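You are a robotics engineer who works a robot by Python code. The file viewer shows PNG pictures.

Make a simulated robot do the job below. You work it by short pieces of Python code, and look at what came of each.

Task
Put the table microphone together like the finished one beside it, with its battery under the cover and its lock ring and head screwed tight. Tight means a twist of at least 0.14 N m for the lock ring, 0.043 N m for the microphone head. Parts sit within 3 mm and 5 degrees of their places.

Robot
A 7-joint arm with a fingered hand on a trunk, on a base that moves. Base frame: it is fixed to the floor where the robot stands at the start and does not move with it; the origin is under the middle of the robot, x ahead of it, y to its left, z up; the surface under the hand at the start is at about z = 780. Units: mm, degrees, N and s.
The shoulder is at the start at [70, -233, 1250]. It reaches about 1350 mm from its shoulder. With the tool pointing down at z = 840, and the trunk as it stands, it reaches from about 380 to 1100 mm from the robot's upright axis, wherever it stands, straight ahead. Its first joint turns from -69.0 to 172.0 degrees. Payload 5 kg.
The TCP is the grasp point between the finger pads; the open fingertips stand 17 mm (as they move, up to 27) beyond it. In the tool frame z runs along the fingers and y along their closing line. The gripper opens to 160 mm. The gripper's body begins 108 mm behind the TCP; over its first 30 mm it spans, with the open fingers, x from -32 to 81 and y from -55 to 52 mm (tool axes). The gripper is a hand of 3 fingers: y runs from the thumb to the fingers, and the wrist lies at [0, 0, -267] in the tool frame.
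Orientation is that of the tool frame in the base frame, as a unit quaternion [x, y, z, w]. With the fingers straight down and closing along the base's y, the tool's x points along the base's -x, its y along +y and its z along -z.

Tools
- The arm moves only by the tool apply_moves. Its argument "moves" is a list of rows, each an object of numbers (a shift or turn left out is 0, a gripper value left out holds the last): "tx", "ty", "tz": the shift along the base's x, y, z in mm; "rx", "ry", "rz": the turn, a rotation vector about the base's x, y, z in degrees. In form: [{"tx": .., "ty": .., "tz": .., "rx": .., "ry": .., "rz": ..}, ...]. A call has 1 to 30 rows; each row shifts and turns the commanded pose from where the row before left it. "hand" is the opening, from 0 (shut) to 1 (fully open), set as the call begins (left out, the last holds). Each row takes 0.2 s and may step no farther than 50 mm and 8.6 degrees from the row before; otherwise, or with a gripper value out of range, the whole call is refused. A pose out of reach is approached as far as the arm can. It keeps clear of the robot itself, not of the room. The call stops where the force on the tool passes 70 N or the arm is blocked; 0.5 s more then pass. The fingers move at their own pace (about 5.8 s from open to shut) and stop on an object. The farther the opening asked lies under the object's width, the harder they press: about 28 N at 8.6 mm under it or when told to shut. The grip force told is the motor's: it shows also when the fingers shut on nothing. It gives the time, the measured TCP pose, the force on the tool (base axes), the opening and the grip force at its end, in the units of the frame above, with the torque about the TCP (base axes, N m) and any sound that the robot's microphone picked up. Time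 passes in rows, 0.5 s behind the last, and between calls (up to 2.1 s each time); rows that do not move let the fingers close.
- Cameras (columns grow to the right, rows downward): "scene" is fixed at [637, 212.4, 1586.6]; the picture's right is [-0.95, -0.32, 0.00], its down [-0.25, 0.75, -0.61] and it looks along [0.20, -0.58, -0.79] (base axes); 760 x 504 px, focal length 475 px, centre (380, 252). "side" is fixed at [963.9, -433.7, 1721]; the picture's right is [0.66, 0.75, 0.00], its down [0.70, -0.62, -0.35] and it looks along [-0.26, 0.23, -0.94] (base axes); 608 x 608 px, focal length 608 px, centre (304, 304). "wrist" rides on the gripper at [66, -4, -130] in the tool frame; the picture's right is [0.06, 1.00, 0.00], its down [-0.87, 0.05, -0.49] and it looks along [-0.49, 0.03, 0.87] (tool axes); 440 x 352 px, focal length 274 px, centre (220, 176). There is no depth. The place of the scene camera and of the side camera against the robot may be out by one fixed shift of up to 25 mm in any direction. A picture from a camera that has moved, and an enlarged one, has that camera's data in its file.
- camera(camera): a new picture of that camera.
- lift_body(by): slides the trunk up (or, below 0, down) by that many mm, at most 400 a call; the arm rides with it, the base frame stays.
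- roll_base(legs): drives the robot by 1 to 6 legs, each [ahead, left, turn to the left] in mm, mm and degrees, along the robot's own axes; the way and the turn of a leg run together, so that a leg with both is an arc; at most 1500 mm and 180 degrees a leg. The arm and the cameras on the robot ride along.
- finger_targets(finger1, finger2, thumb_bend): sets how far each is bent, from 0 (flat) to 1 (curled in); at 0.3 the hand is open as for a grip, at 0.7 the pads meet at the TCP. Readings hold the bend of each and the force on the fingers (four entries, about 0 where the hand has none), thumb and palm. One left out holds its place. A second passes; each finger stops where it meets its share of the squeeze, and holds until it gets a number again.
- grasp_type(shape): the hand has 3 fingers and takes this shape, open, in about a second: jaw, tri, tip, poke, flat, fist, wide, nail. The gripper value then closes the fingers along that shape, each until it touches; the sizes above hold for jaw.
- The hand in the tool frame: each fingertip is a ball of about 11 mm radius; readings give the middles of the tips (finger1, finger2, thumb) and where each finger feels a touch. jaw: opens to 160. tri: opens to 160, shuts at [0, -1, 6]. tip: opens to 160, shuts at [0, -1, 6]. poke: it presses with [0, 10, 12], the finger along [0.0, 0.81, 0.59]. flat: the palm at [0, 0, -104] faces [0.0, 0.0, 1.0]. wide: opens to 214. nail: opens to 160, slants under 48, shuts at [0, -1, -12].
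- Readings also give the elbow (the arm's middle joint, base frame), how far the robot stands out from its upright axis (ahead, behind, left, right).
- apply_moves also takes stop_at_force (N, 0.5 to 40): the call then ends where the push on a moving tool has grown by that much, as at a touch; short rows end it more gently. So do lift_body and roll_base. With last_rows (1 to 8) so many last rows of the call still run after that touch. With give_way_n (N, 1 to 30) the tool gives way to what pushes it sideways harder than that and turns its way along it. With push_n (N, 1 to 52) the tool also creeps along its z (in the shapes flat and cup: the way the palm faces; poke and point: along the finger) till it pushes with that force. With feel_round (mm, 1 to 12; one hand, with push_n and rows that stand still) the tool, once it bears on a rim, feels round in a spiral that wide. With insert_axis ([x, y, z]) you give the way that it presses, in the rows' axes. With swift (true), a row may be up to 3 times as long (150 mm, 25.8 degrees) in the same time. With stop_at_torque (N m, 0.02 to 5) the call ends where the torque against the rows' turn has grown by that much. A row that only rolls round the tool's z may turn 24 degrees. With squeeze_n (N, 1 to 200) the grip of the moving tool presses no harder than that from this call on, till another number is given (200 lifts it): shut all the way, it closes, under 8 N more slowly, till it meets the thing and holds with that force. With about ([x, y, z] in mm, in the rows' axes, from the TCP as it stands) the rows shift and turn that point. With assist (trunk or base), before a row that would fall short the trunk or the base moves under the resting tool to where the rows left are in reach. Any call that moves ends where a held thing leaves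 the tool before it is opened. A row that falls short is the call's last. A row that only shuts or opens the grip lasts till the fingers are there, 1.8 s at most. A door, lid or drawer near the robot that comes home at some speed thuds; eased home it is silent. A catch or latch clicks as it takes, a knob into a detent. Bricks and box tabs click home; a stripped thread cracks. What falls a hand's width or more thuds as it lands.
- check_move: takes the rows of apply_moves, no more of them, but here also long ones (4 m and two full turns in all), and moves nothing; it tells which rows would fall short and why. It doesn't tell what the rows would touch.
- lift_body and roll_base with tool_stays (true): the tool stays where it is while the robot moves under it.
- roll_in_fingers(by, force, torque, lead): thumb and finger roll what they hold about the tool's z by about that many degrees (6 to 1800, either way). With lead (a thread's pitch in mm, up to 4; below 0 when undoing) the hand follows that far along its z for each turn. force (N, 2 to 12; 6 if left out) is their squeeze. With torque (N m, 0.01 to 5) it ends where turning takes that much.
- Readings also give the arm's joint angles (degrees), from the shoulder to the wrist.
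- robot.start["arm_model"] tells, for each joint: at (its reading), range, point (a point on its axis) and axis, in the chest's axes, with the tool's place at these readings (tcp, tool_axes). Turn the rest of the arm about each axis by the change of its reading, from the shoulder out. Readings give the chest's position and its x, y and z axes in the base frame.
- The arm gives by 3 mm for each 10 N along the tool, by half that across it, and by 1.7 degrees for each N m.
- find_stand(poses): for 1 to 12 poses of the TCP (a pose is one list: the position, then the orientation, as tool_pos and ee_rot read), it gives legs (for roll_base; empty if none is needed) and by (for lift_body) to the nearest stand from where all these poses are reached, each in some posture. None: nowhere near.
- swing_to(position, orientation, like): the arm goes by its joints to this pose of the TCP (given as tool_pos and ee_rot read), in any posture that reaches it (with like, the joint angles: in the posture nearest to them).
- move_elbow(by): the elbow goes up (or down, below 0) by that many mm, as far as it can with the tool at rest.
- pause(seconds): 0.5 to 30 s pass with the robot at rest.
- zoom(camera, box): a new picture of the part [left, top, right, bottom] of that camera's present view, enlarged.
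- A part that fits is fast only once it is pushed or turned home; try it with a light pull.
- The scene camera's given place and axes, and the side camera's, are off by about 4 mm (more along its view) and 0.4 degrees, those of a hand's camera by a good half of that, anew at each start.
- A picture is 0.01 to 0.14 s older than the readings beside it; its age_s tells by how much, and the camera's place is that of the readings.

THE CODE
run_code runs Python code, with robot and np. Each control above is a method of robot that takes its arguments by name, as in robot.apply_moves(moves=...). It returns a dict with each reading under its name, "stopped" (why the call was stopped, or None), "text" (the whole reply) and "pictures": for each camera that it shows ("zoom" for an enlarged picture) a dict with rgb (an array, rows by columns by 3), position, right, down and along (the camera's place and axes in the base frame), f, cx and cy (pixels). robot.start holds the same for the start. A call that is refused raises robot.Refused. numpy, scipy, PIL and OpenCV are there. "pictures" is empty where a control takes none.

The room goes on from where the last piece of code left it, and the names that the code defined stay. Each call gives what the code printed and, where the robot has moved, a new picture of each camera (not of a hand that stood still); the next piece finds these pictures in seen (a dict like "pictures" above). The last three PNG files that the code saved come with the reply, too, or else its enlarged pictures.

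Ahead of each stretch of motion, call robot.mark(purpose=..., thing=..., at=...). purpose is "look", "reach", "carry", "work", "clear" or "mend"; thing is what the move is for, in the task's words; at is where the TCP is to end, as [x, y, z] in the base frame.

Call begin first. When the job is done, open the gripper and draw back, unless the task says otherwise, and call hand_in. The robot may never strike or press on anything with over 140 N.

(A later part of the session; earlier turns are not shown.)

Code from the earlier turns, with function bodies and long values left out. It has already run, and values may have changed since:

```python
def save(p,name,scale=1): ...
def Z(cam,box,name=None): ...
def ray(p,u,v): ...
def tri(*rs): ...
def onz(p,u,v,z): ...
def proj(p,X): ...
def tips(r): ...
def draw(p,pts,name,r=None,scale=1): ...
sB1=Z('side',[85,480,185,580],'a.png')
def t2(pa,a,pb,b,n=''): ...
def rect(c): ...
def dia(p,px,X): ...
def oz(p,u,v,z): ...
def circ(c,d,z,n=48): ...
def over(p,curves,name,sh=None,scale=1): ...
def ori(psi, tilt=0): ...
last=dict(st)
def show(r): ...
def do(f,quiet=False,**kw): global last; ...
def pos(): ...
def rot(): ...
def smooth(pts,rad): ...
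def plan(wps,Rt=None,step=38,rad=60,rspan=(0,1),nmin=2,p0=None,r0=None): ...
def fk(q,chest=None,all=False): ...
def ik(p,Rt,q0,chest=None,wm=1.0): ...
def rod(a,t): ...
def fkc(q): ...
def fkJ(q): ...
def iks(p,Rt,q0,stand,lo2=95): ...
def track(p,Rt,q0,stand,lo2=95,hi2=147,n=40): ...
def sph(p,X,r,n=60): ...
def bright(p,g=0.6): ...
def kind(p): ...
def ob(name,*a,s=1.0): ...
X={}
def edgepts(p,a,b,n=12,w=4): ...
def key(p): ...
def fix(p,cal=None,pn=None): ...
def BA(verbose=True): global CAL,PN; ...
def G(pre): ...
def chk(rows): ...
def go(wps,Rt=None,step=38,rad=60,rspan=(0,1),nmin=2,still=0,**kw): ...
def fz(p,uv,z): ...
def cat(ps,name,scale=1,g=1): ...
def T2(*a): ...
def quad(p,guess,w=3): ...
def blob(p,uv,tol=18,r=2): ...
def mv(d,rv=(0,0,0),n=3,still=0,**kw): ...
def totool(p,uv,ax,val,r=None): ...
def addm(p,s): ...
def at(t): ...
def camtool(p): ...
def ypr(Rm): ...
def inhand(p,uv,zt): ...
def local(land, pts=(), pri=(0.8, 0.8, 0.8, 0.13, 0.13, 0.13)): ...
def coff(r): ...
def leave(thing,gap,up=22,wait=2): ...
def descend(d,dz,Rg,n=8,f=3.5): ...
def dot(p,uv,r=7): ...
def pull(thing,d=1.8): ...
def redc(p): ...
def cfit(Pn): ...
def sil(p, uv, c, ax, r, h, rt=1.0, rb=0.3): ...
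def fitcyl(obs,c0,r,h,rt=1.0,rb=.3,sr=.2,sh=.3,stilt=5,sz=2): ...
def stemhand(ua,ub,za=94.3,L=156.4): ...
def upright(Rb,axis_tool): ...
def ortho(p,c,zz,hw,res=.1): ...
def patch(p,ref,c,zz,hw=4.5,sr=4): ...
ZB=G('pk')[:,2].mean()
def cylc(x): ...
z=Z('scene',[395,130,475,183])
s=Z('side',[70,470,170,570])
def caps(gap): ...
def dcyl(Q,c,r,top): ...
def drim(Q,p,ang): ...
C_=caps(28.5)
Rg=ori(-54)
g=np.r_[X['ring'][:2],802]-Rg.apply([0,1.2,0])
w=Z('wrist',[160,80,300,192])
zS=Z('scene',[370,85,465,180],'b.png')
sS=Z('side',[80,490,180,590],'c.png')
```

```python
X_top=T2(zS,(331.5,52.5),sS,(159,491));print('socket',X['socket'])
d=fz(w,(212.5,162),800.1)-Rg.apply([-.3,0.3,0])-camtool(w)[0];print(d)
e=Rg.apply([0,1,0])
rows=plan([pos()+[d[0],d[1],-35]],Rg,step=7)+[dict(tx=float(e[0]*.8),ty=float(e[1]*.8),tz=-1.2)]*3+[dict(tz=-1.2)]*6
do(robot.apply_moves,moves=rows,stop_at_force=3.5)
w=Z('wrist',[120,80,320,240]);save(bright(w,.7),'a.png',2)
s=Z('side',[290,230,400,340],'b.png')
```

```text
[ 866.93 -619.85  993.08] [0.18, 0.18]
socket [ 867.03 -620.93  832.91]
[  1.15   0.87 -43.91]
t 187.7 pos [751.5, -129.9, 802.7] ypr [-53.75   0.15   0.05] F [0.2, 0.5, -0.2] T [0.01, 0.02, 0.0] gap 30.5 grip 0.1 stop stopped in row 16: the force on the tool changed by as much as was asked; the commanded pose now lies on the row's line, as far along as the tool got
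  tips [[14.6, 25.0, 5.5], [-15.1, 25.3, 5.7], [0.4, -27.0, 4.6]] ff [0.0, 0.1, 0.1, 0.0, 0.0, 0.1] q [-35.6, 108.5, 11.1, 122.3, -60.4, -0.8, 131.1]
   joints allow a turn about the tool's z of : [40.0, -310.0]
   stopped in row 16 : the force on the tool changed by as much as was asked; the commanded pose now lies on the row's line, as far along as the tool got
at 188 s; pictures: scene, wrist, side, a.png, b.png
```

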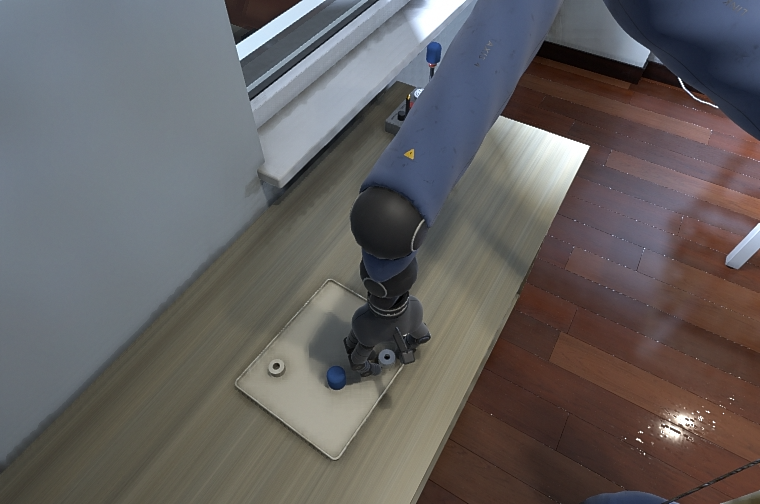

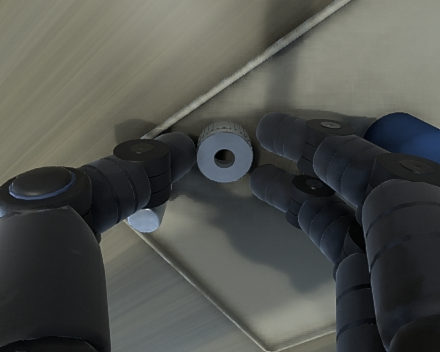

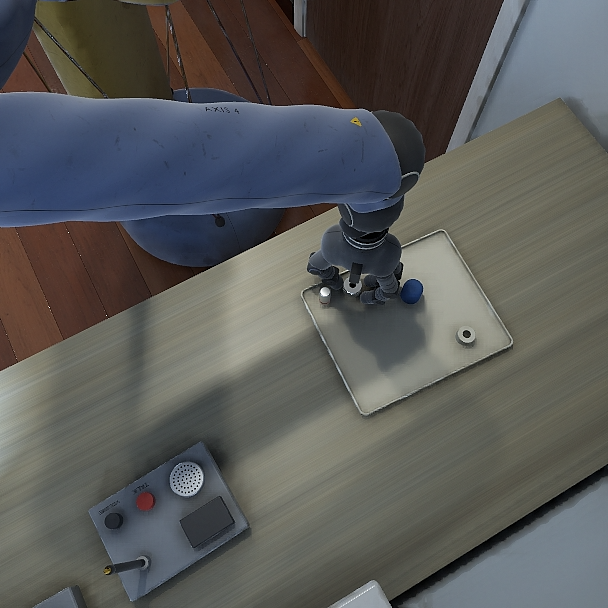

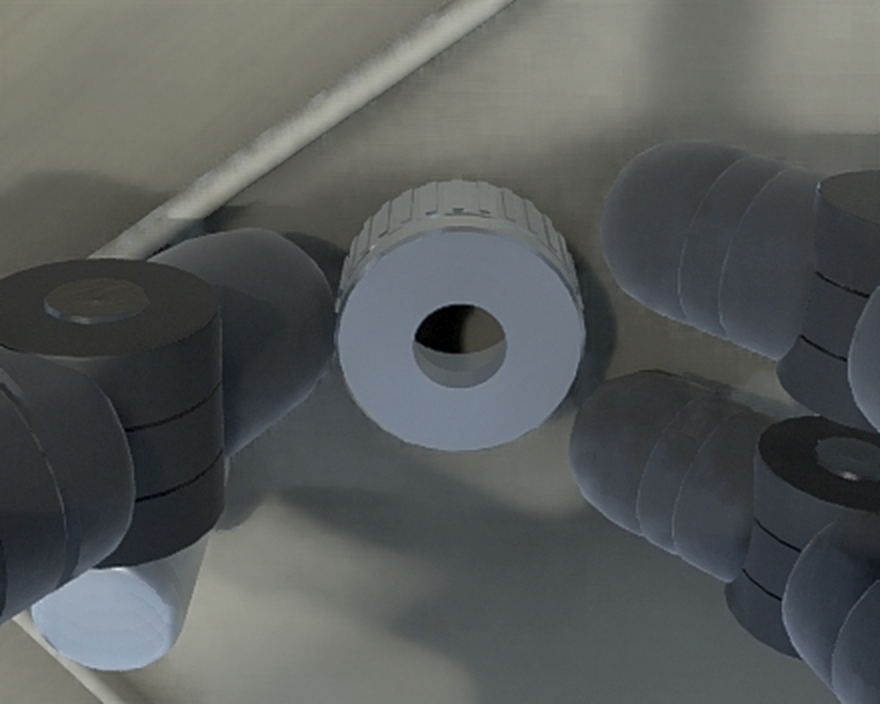

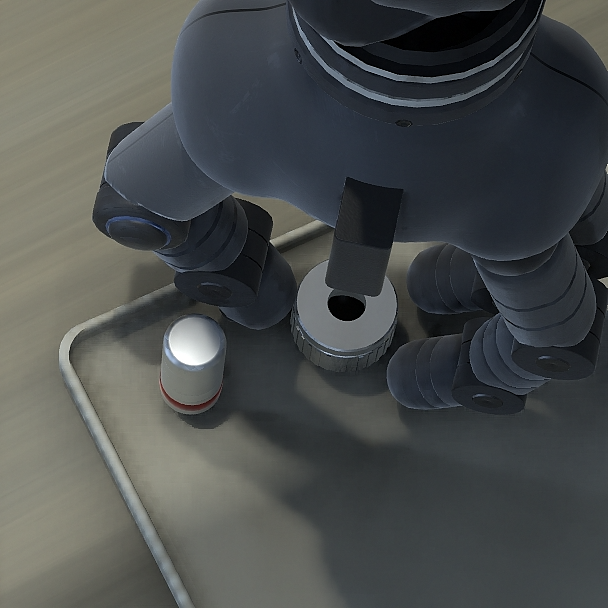

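```python
do(robot.apply_moves,moves=[{'tz':0}],hand=0,squeeze_n=7)
w_0=Z('wrist',[175,110,285,198])
robot.mark(purpose='carry',thing='lock ring',at=[869,-620,900])
do(robot.apply_moves,moves=[{'tz':3},{'tz':7},{'tz':8},{'tz':5}])
w=Z('wrist',[175,110,285,198]);cat([w_0,w],'a.png',2,.8)
```

```text
t 189.1 pos [749.6, -130.8, 803.0] ypr [-53.75   0.05   0.1 ] F [-1.0, 0.5, 1.8] T [-0.04, -0.04, 0.01] gap 19.3 grip 6.8 stop None
  tips [[14.3, 18.7, 6.1], [-14.7, 19.9, 5.9], [0.4, -20.6, 5.4]] ff [3.5, 4.5, 0.0, 0.0, 6.7, 0.0] q [-35.6, 108.5, 11.1, 122.4, -60.4, -0.9, 131.2]
   mean force : [0.17, 0.03, 1.7]
   touch : [[9.5, 12.4, 6.1], [-9.9, 15.9, 10.2], [-0.5, -13.6, 6.1]]
   joints allow a turn about the tool's z of : [40.0, -310.0]
t 190.3 pos [749.3, -129.6, 825.6] ypr [-53.75   0.2   -0.1 ] F [0.4, -0.8, -0.8] T [0.02, 0.01, 0.03] gap 18.9 grip 7.0 stop None
  tips [[14.3, 18.7, 6.1], [-14.7, 19.9, 5.9], [0.4, -20.6, 5.4]] ff [3.5, 3.2, 0.0, 0.1, 6.2, 0.0] q [-31.9, 108.2, 10.5, 123.2, -62.9, 0.7, 131.5]
   touch : [[8.8, 11.6, 6.7], [-8.7, 15.1, 6.1], [-1.1, -12.3, 5.0]]
   joints allow a turn about the tool's z of : [40.0, -310.0]
at 190 s; pictures: scene, wrist, side, a.png
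```

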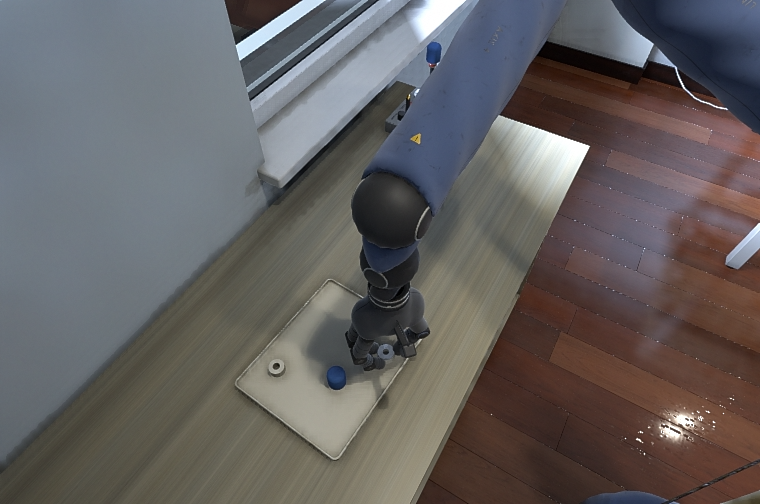

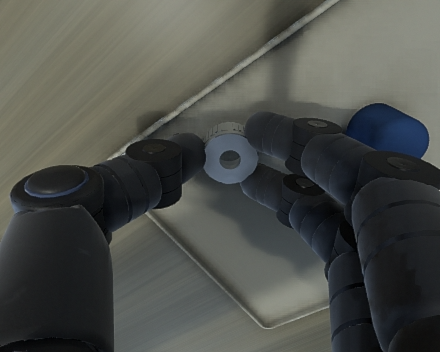

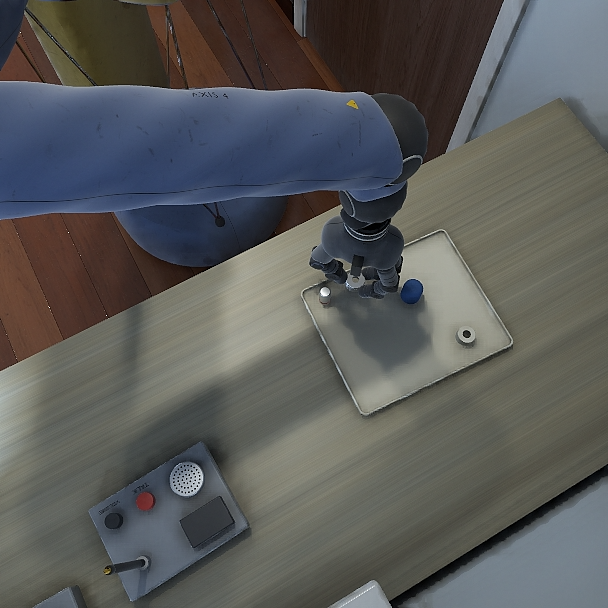

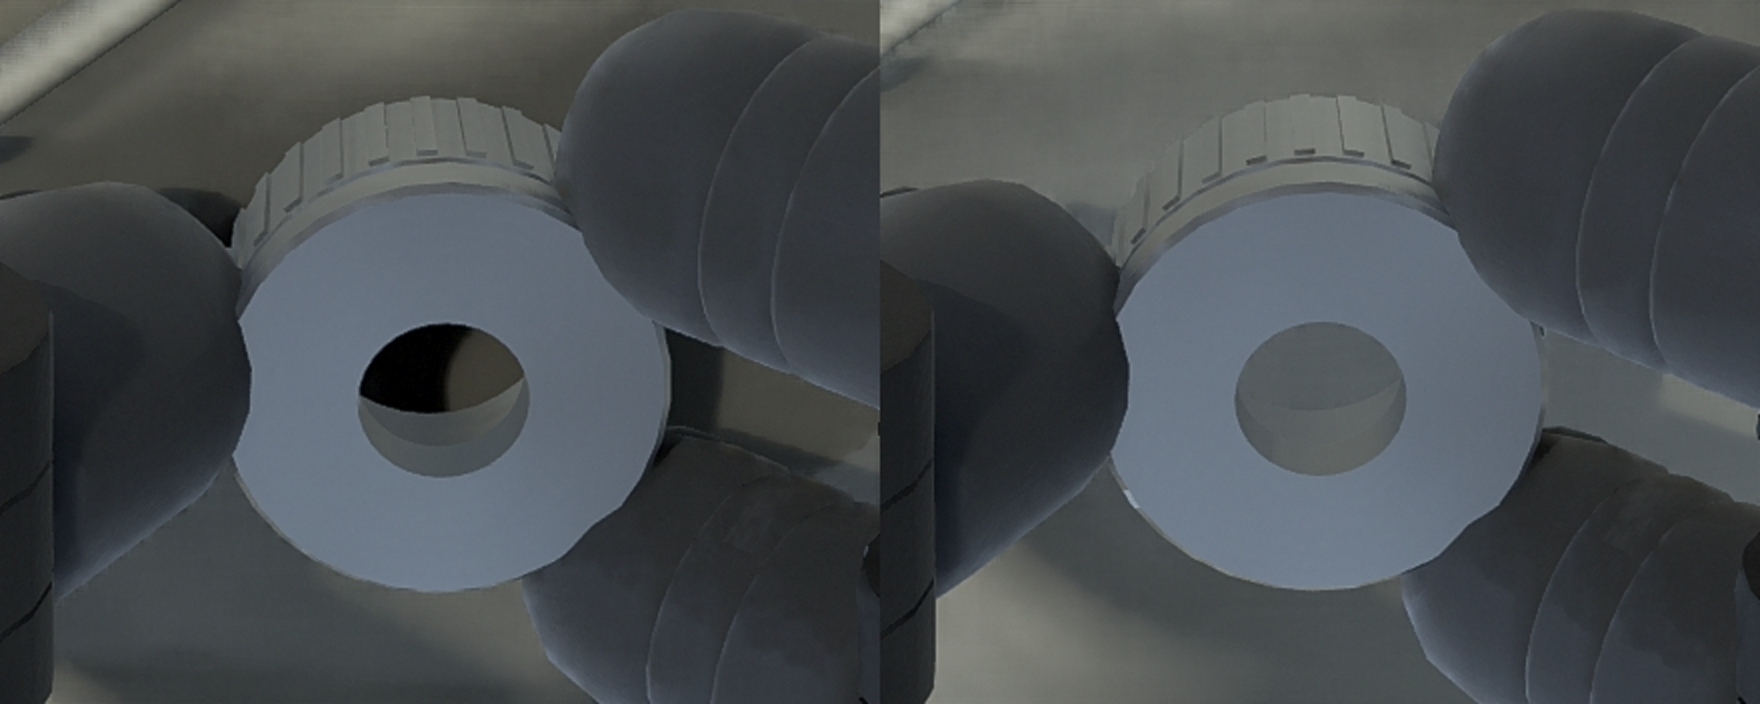

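```python
hole=np.array([(355,400),(527,398),(441,321),(441,476)])/2
gh=cfit([inhand(w,uv,2.7) for uv in hole]);w_r=w
Rg=ori(72);t=X_top+[0,1.0,0]-Rg.apply(gh);t[2]=1017
go([[755,-135,900],[840,-500,1035],[t[0],t[1]+2,1035],t],Rg,step=36,rad=45,rspan=(.1,.9))
w=Z('wrist',[175,110,285,198]);save(w,'a.png',2);addm(w,last)
z=Z('scene',[375,65,445,112]);save(bright(z,.7),'b.png',2);print(t,camtool(w)[0])
```

```text
circle [-0.89  2.15] d 11.49 res [-0.01 -0.01  0.01  0.01]
t 195.6 pos [870.3, -620.1, 1015.8] ypr [71.61  0.19  0.13] F [0.8, -1.1, -0.2] T [0.04, 0.01, -0.01] gap 18.9 grip 7.5 stop None
  tips [[14.3, 18.7, 6.1], [-14.7, 19.9, 5.9], [0.4, -20.6, 5.4]] ff [3.9, 3.2, 0.0, 0.0, 6.0, 0.0] q [9.1, 126.9, -54.7, 86.9, -48.5, 38.0, -43.7]
   touch : [[9.4, 11.8, 5.9], [-7.8, 15.1, 5.9], [-1.1, -11.8, 4.8]]
   joints allow a turn about the tool's z of : [230.0, -190.0]
[ 868.7  -620.37 1017.  ] [ 870.08 -619.97 1016.72]
at 196 s; pictures: scene, wrist, side, a.png, b.png
```

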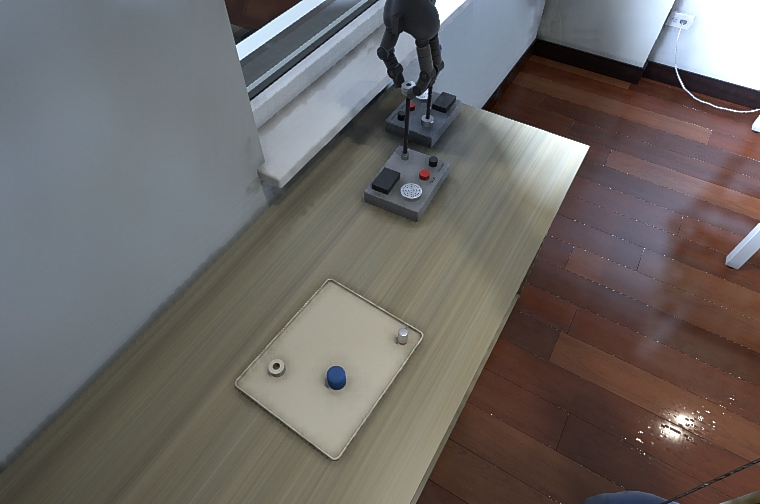

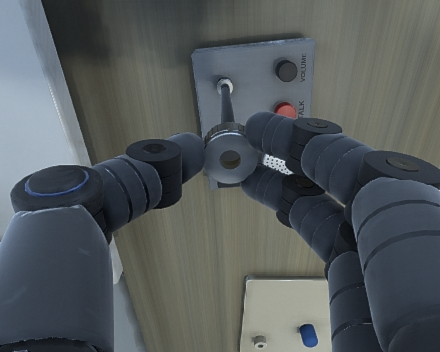

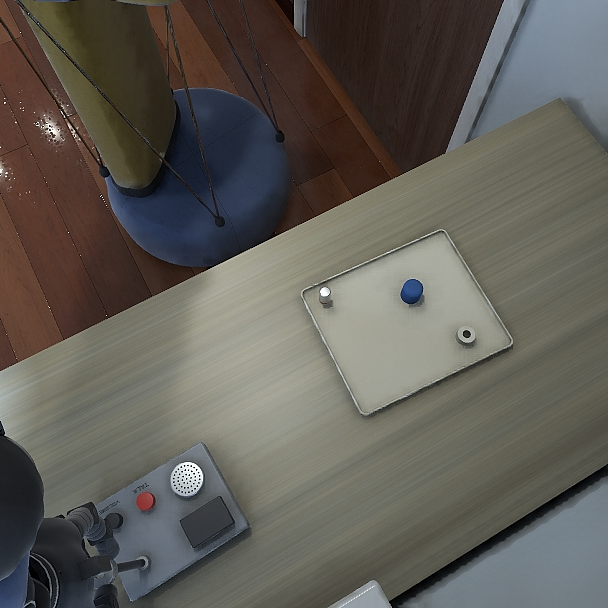

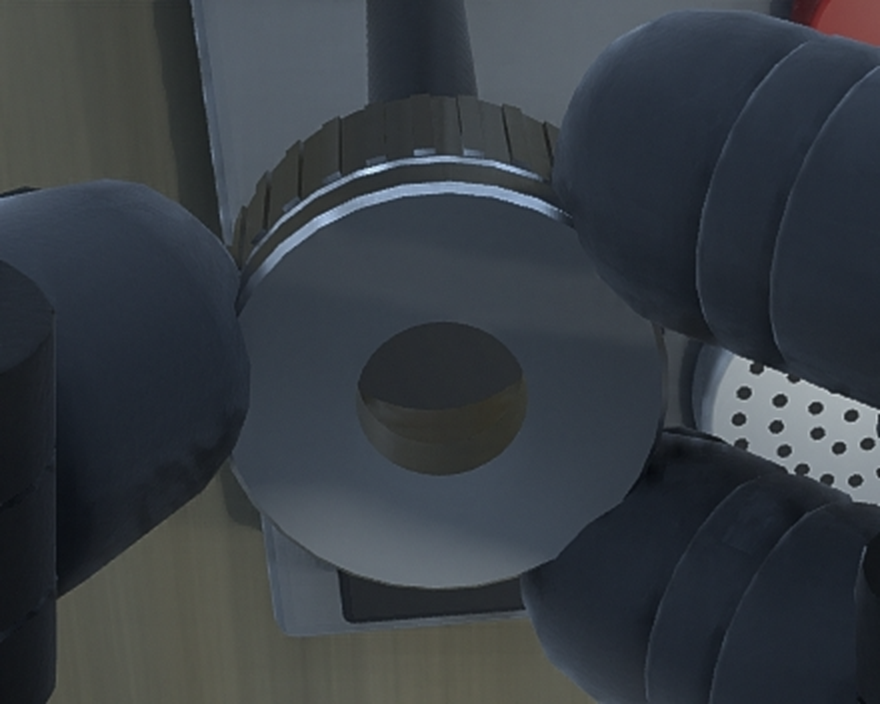

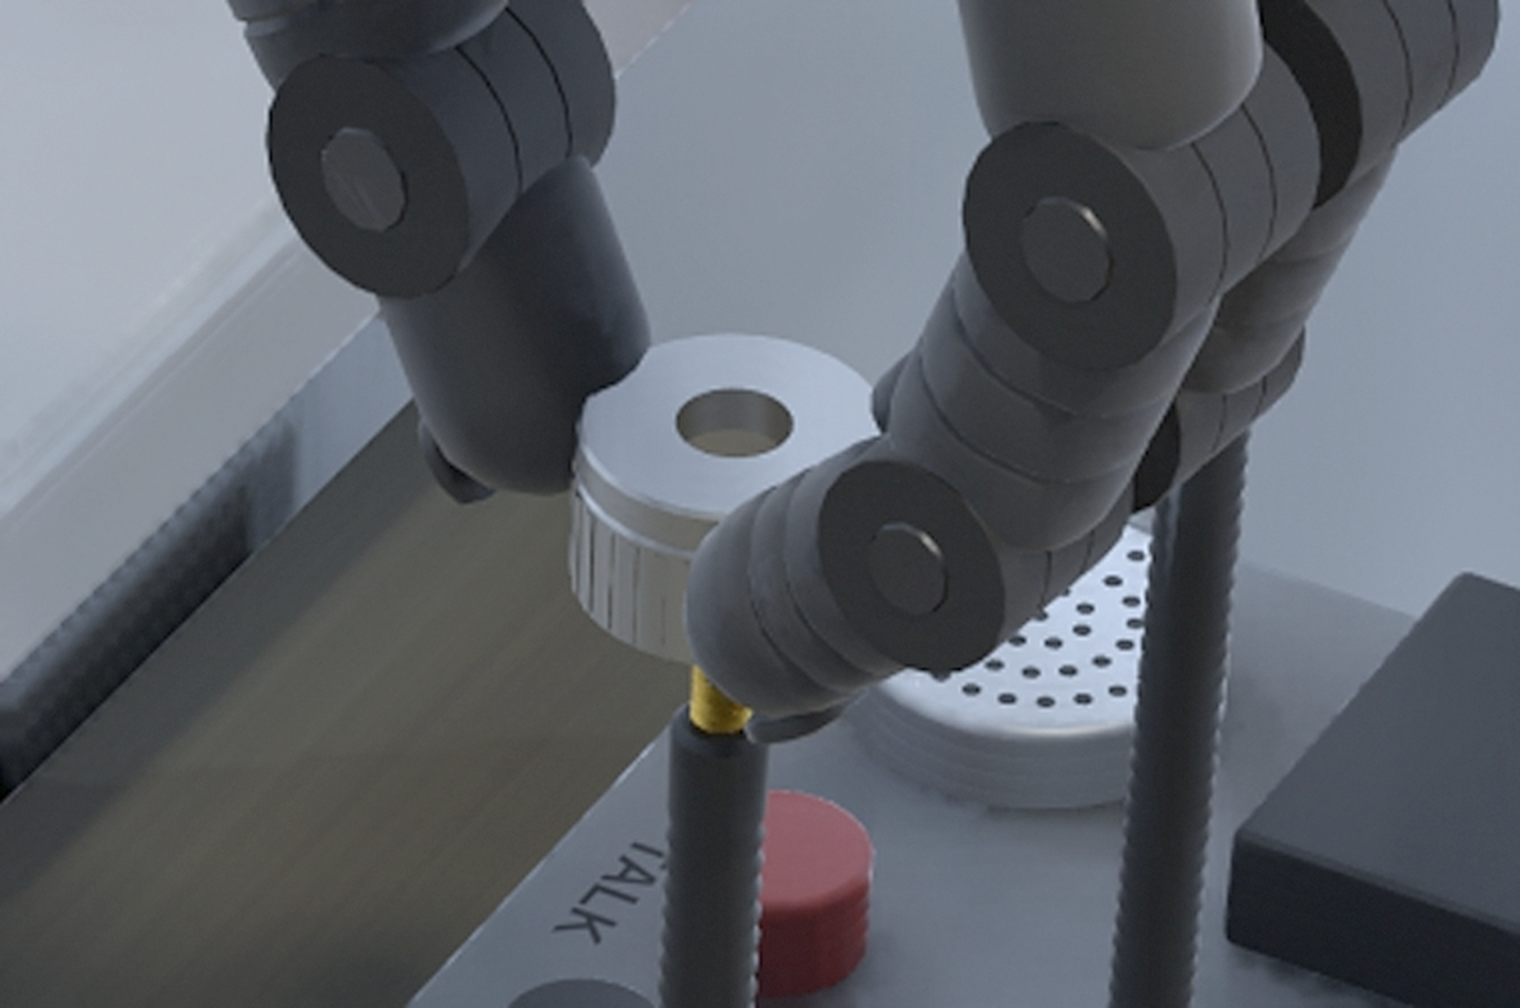

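```python
wt_=Z('wrist',[265,35,345,99]);l1=patch(wt_,sB1,fz(sB1,(145,165),ZB),ZB,hw=7,sr=5)
S=local([l1],[[(w,np.array([441,400])/2),(z,np.array([735,422])/2)]]);d=X_top-S[0];print(S,d)
assert np.abs(d[:2]).max()<5
do(robot.apply_moves,moves=[dict(tx=float(d[0]/2),ty=float(d[1]/2),tz=-2)]*2+[dict(tz=float((d[2]+4-1)/4))]*4,stop_at_force=4)
w=Z('wrist',[190,128,270,192]);save(w,'a.png',2)
z=Z('scene',[375,70,445,117]);save(bright(z,.7),'b.png',2)
```

```text
match 0.95 [0.7 1.6]
pn [ 0.48 -0.89 -0.17  0.11  0.02 -0.04] res [-0.2  -0.36  0.24 -0.11 -0.38 -0.09]
[[ 867.23 -620.82 1016.62]] [ -0.3    0.97 -23.54]
t 197.3 pos [868.0, -621.0, 992.4] ypr [72.02 -0.24  0.53] F [-0.4, -0.7, -0.2] T [-0.05, -0.04, 0.0] gap 18.9 grip 6.9 stop None
  tips [[14.3, 18.7, 6.1], [-14.7, 19.9, 5.9], [0.4, -20.6, 5.4]] ff [3.8, 3.1, 0.0, 0.0, 5.9, 0.0] q [9.3, 125.3, -55.5, 87.0, -47.5, 37.0, -43.8]
   touch : [[9.7, 11.7, 6.7], [-8.1, 15.0, 5.5], [-0.6, -12.4, 5.5]]
   joints allow a turn about the tool's z of : [230.0, -190.0]
at 197 s; pictures: scene, wrist, side, a.png, b.png
```

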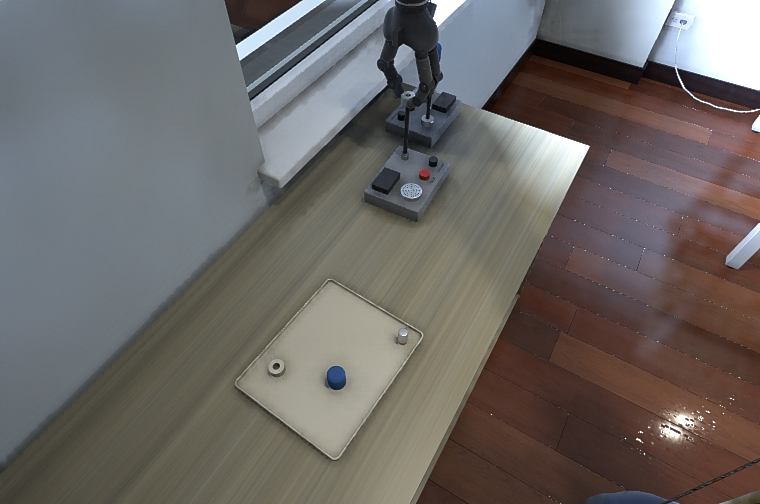

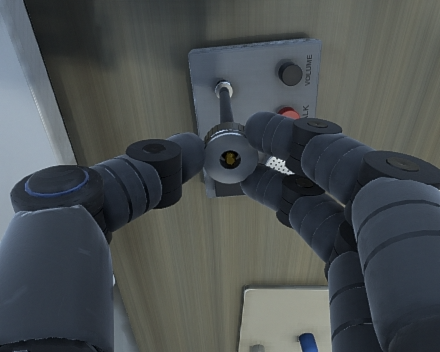

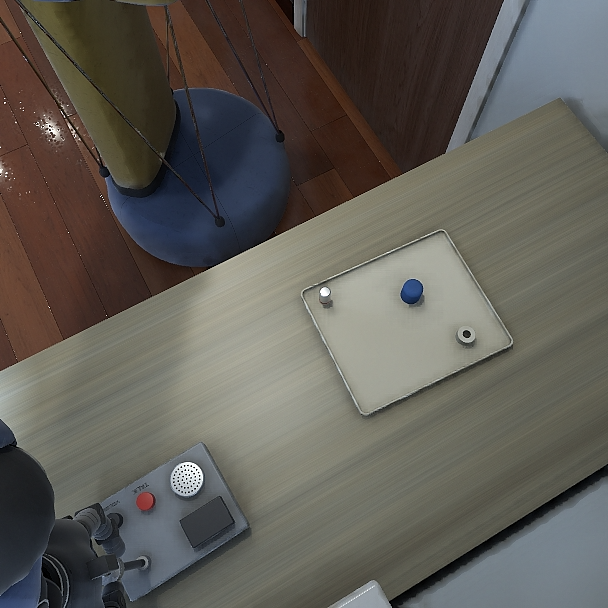

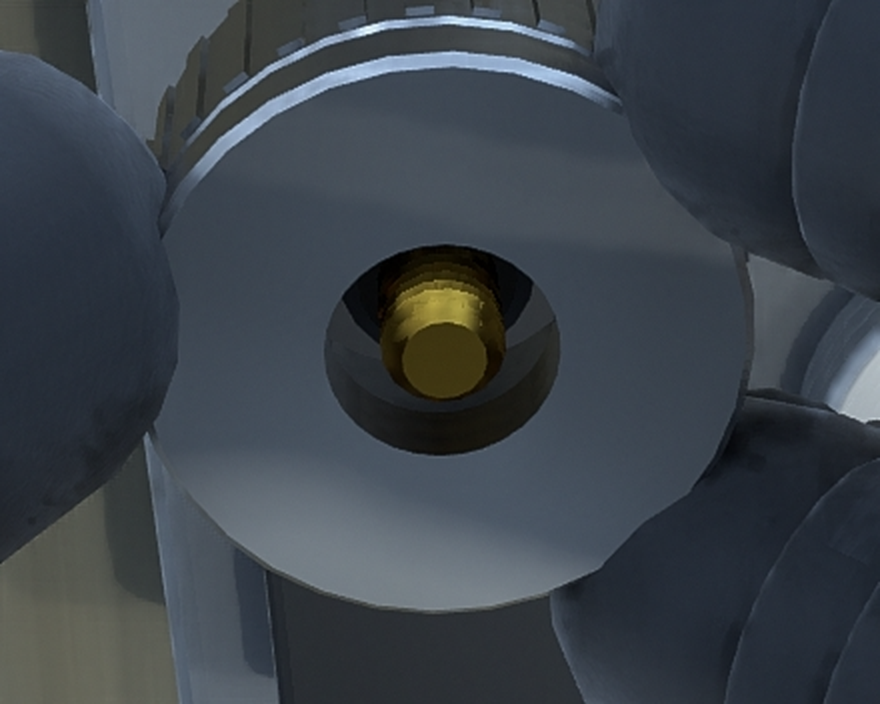

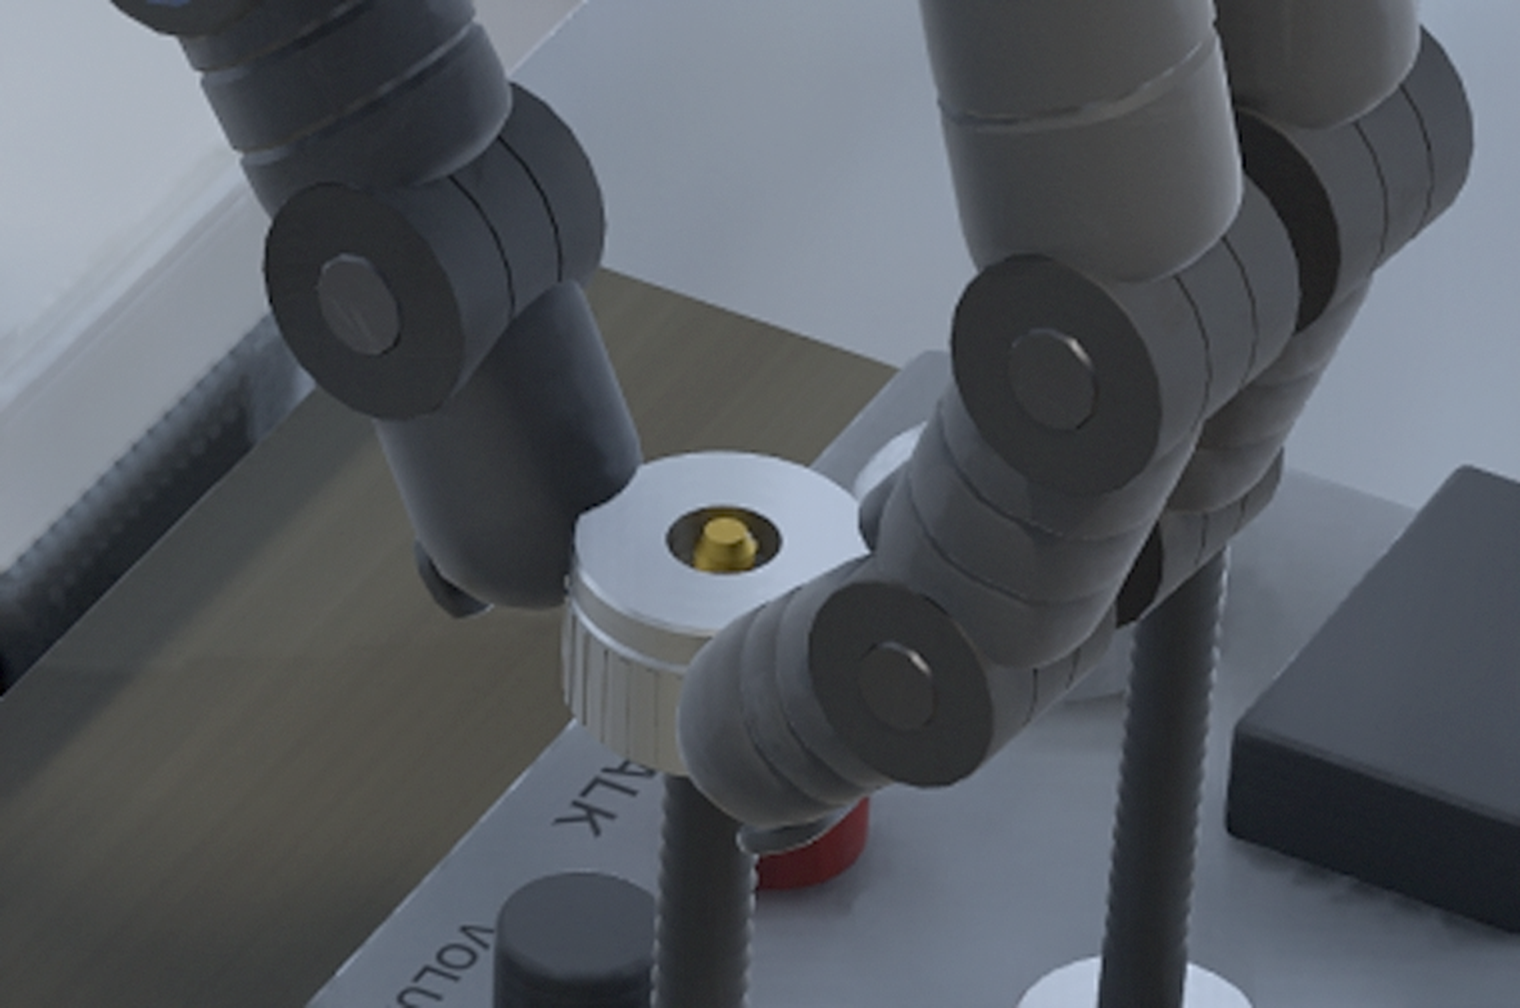

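```python
do(robot.apply_moves,moves=[dict(tz=-3)]*4+[dict(tz=-8.5,ty=-.03)]*10,stop_at_force=5)
w=Z('wrist',[130,100,330,260]);save(w,'a.png',2)
z=Z('scene',[345,70,475,170]);save(bright(z,.7),'b.png',2)
```

```text
t 201.9 pos [870.2, -621.2, 895.6] ypr [72.02 -0.24  0.53] F [0.9, -0.9, -0.6] T [-0.02, 0.0, 0.02] gap 18.8 grip 6.9 stop None
  tips [[14.3, 18.7, 6.1], [-14.7, 19.9, 5.9], [0.4, -20.6, 5.4]] ff [3.9, 3.6, 0.0, 0.0, 6.2, 0.1] q [9.3, 118.9, -58.0, 86.6, -44.0, 31.0, -42.4]
   touch : [[10.7, 12.1, 5.8], [-8.3, 15.5, 6.1], [-1.0, -11.9, 4.5]]
   joints allow a turn about the tool's z of : [230.0, -190.0]
at 202 s; pictures: scene, wrist, side, a.png, b.png
```

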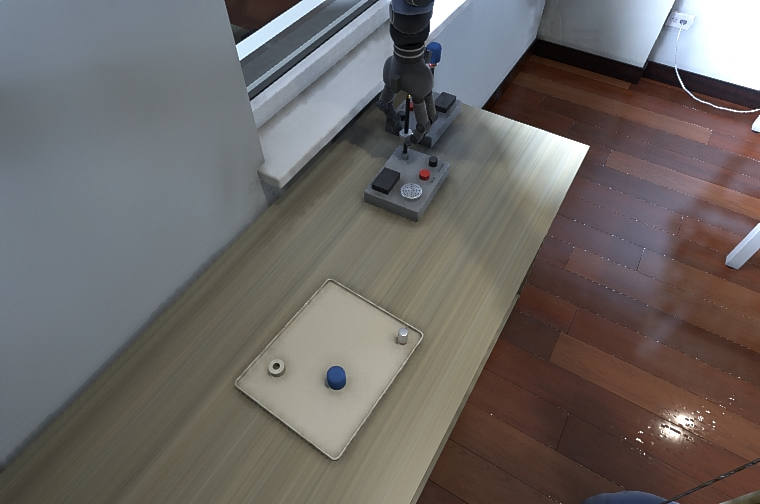

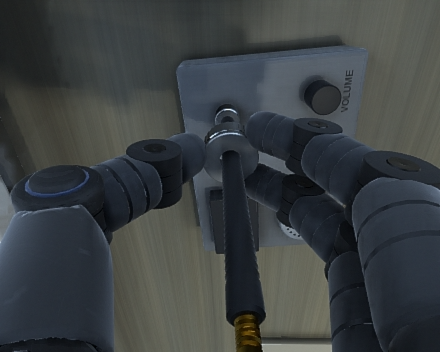

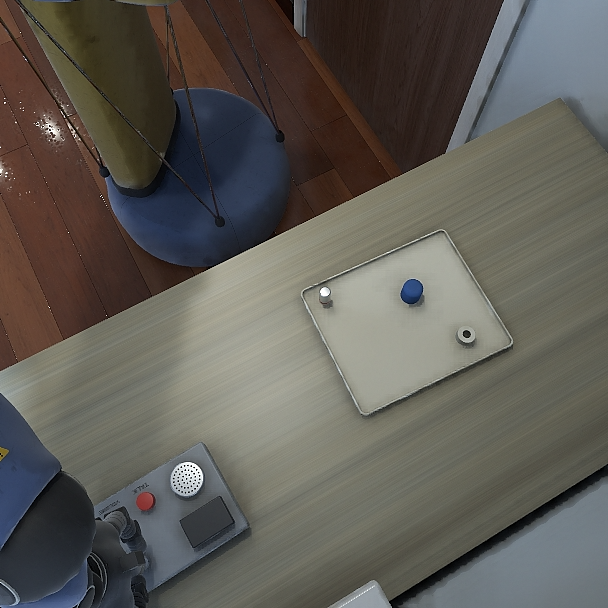

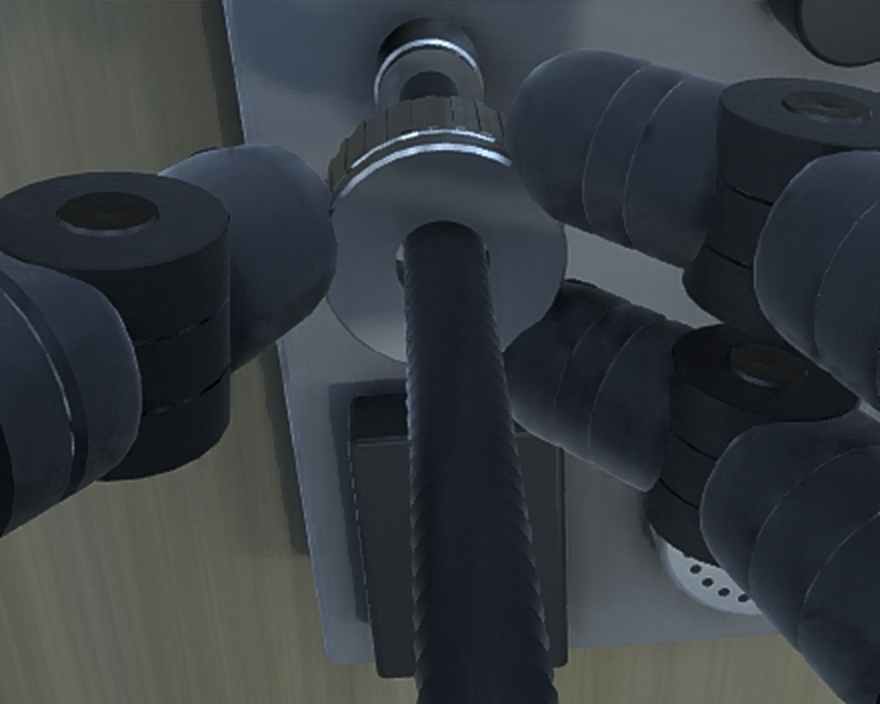

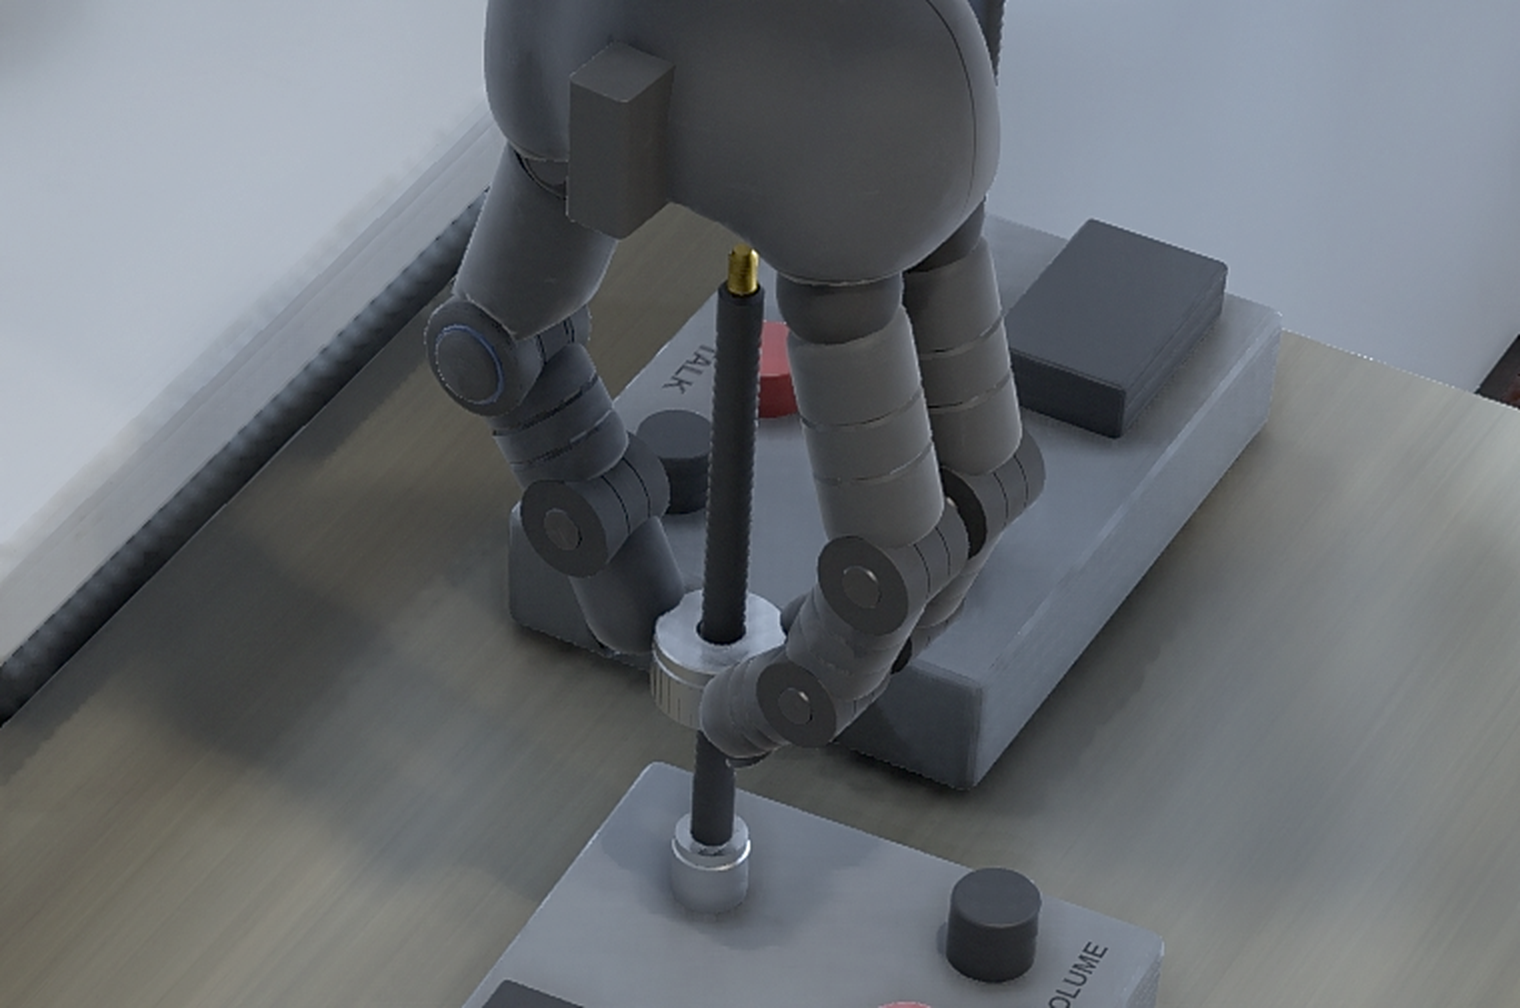

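```python
robot.mark(purpose='carry',thing='lock ring',at=list(pos()))
do(robot.apply_moves,moves=[dict(tx=-.3)],hand=30/160)
w=Z('wrist',[170,80,290,176]);save(w,'a.png',2)
z=Z('scene',[375,108,465,168]);save(bright(z,.7),'b.png',2)
```

```text
t 202.9 pos [870.6, -621.7, 896.1] ypr [72.02 -0.24  0.53] F [0.2, 0.1, 0.7] T [0.0, 0.0, 0.0] gap 28.5 grip 0.0 stop None
  tips [[14.8, 24.7, 6.4], [-15.0, 24.5, 7.0], [0.2, -27.3, 5.6]] ff [0.0, 0.0, 0.0, 0.0, 0.0, 0.0] q [9.3, 118.8, -58.0, 86.5, -44.1, 31.1, -42.4]
   joints allow a turn about the tool's z of : [230.0, -190.0]
at 203 s; pictures: scene, wrist, side, a.png, b.png
```

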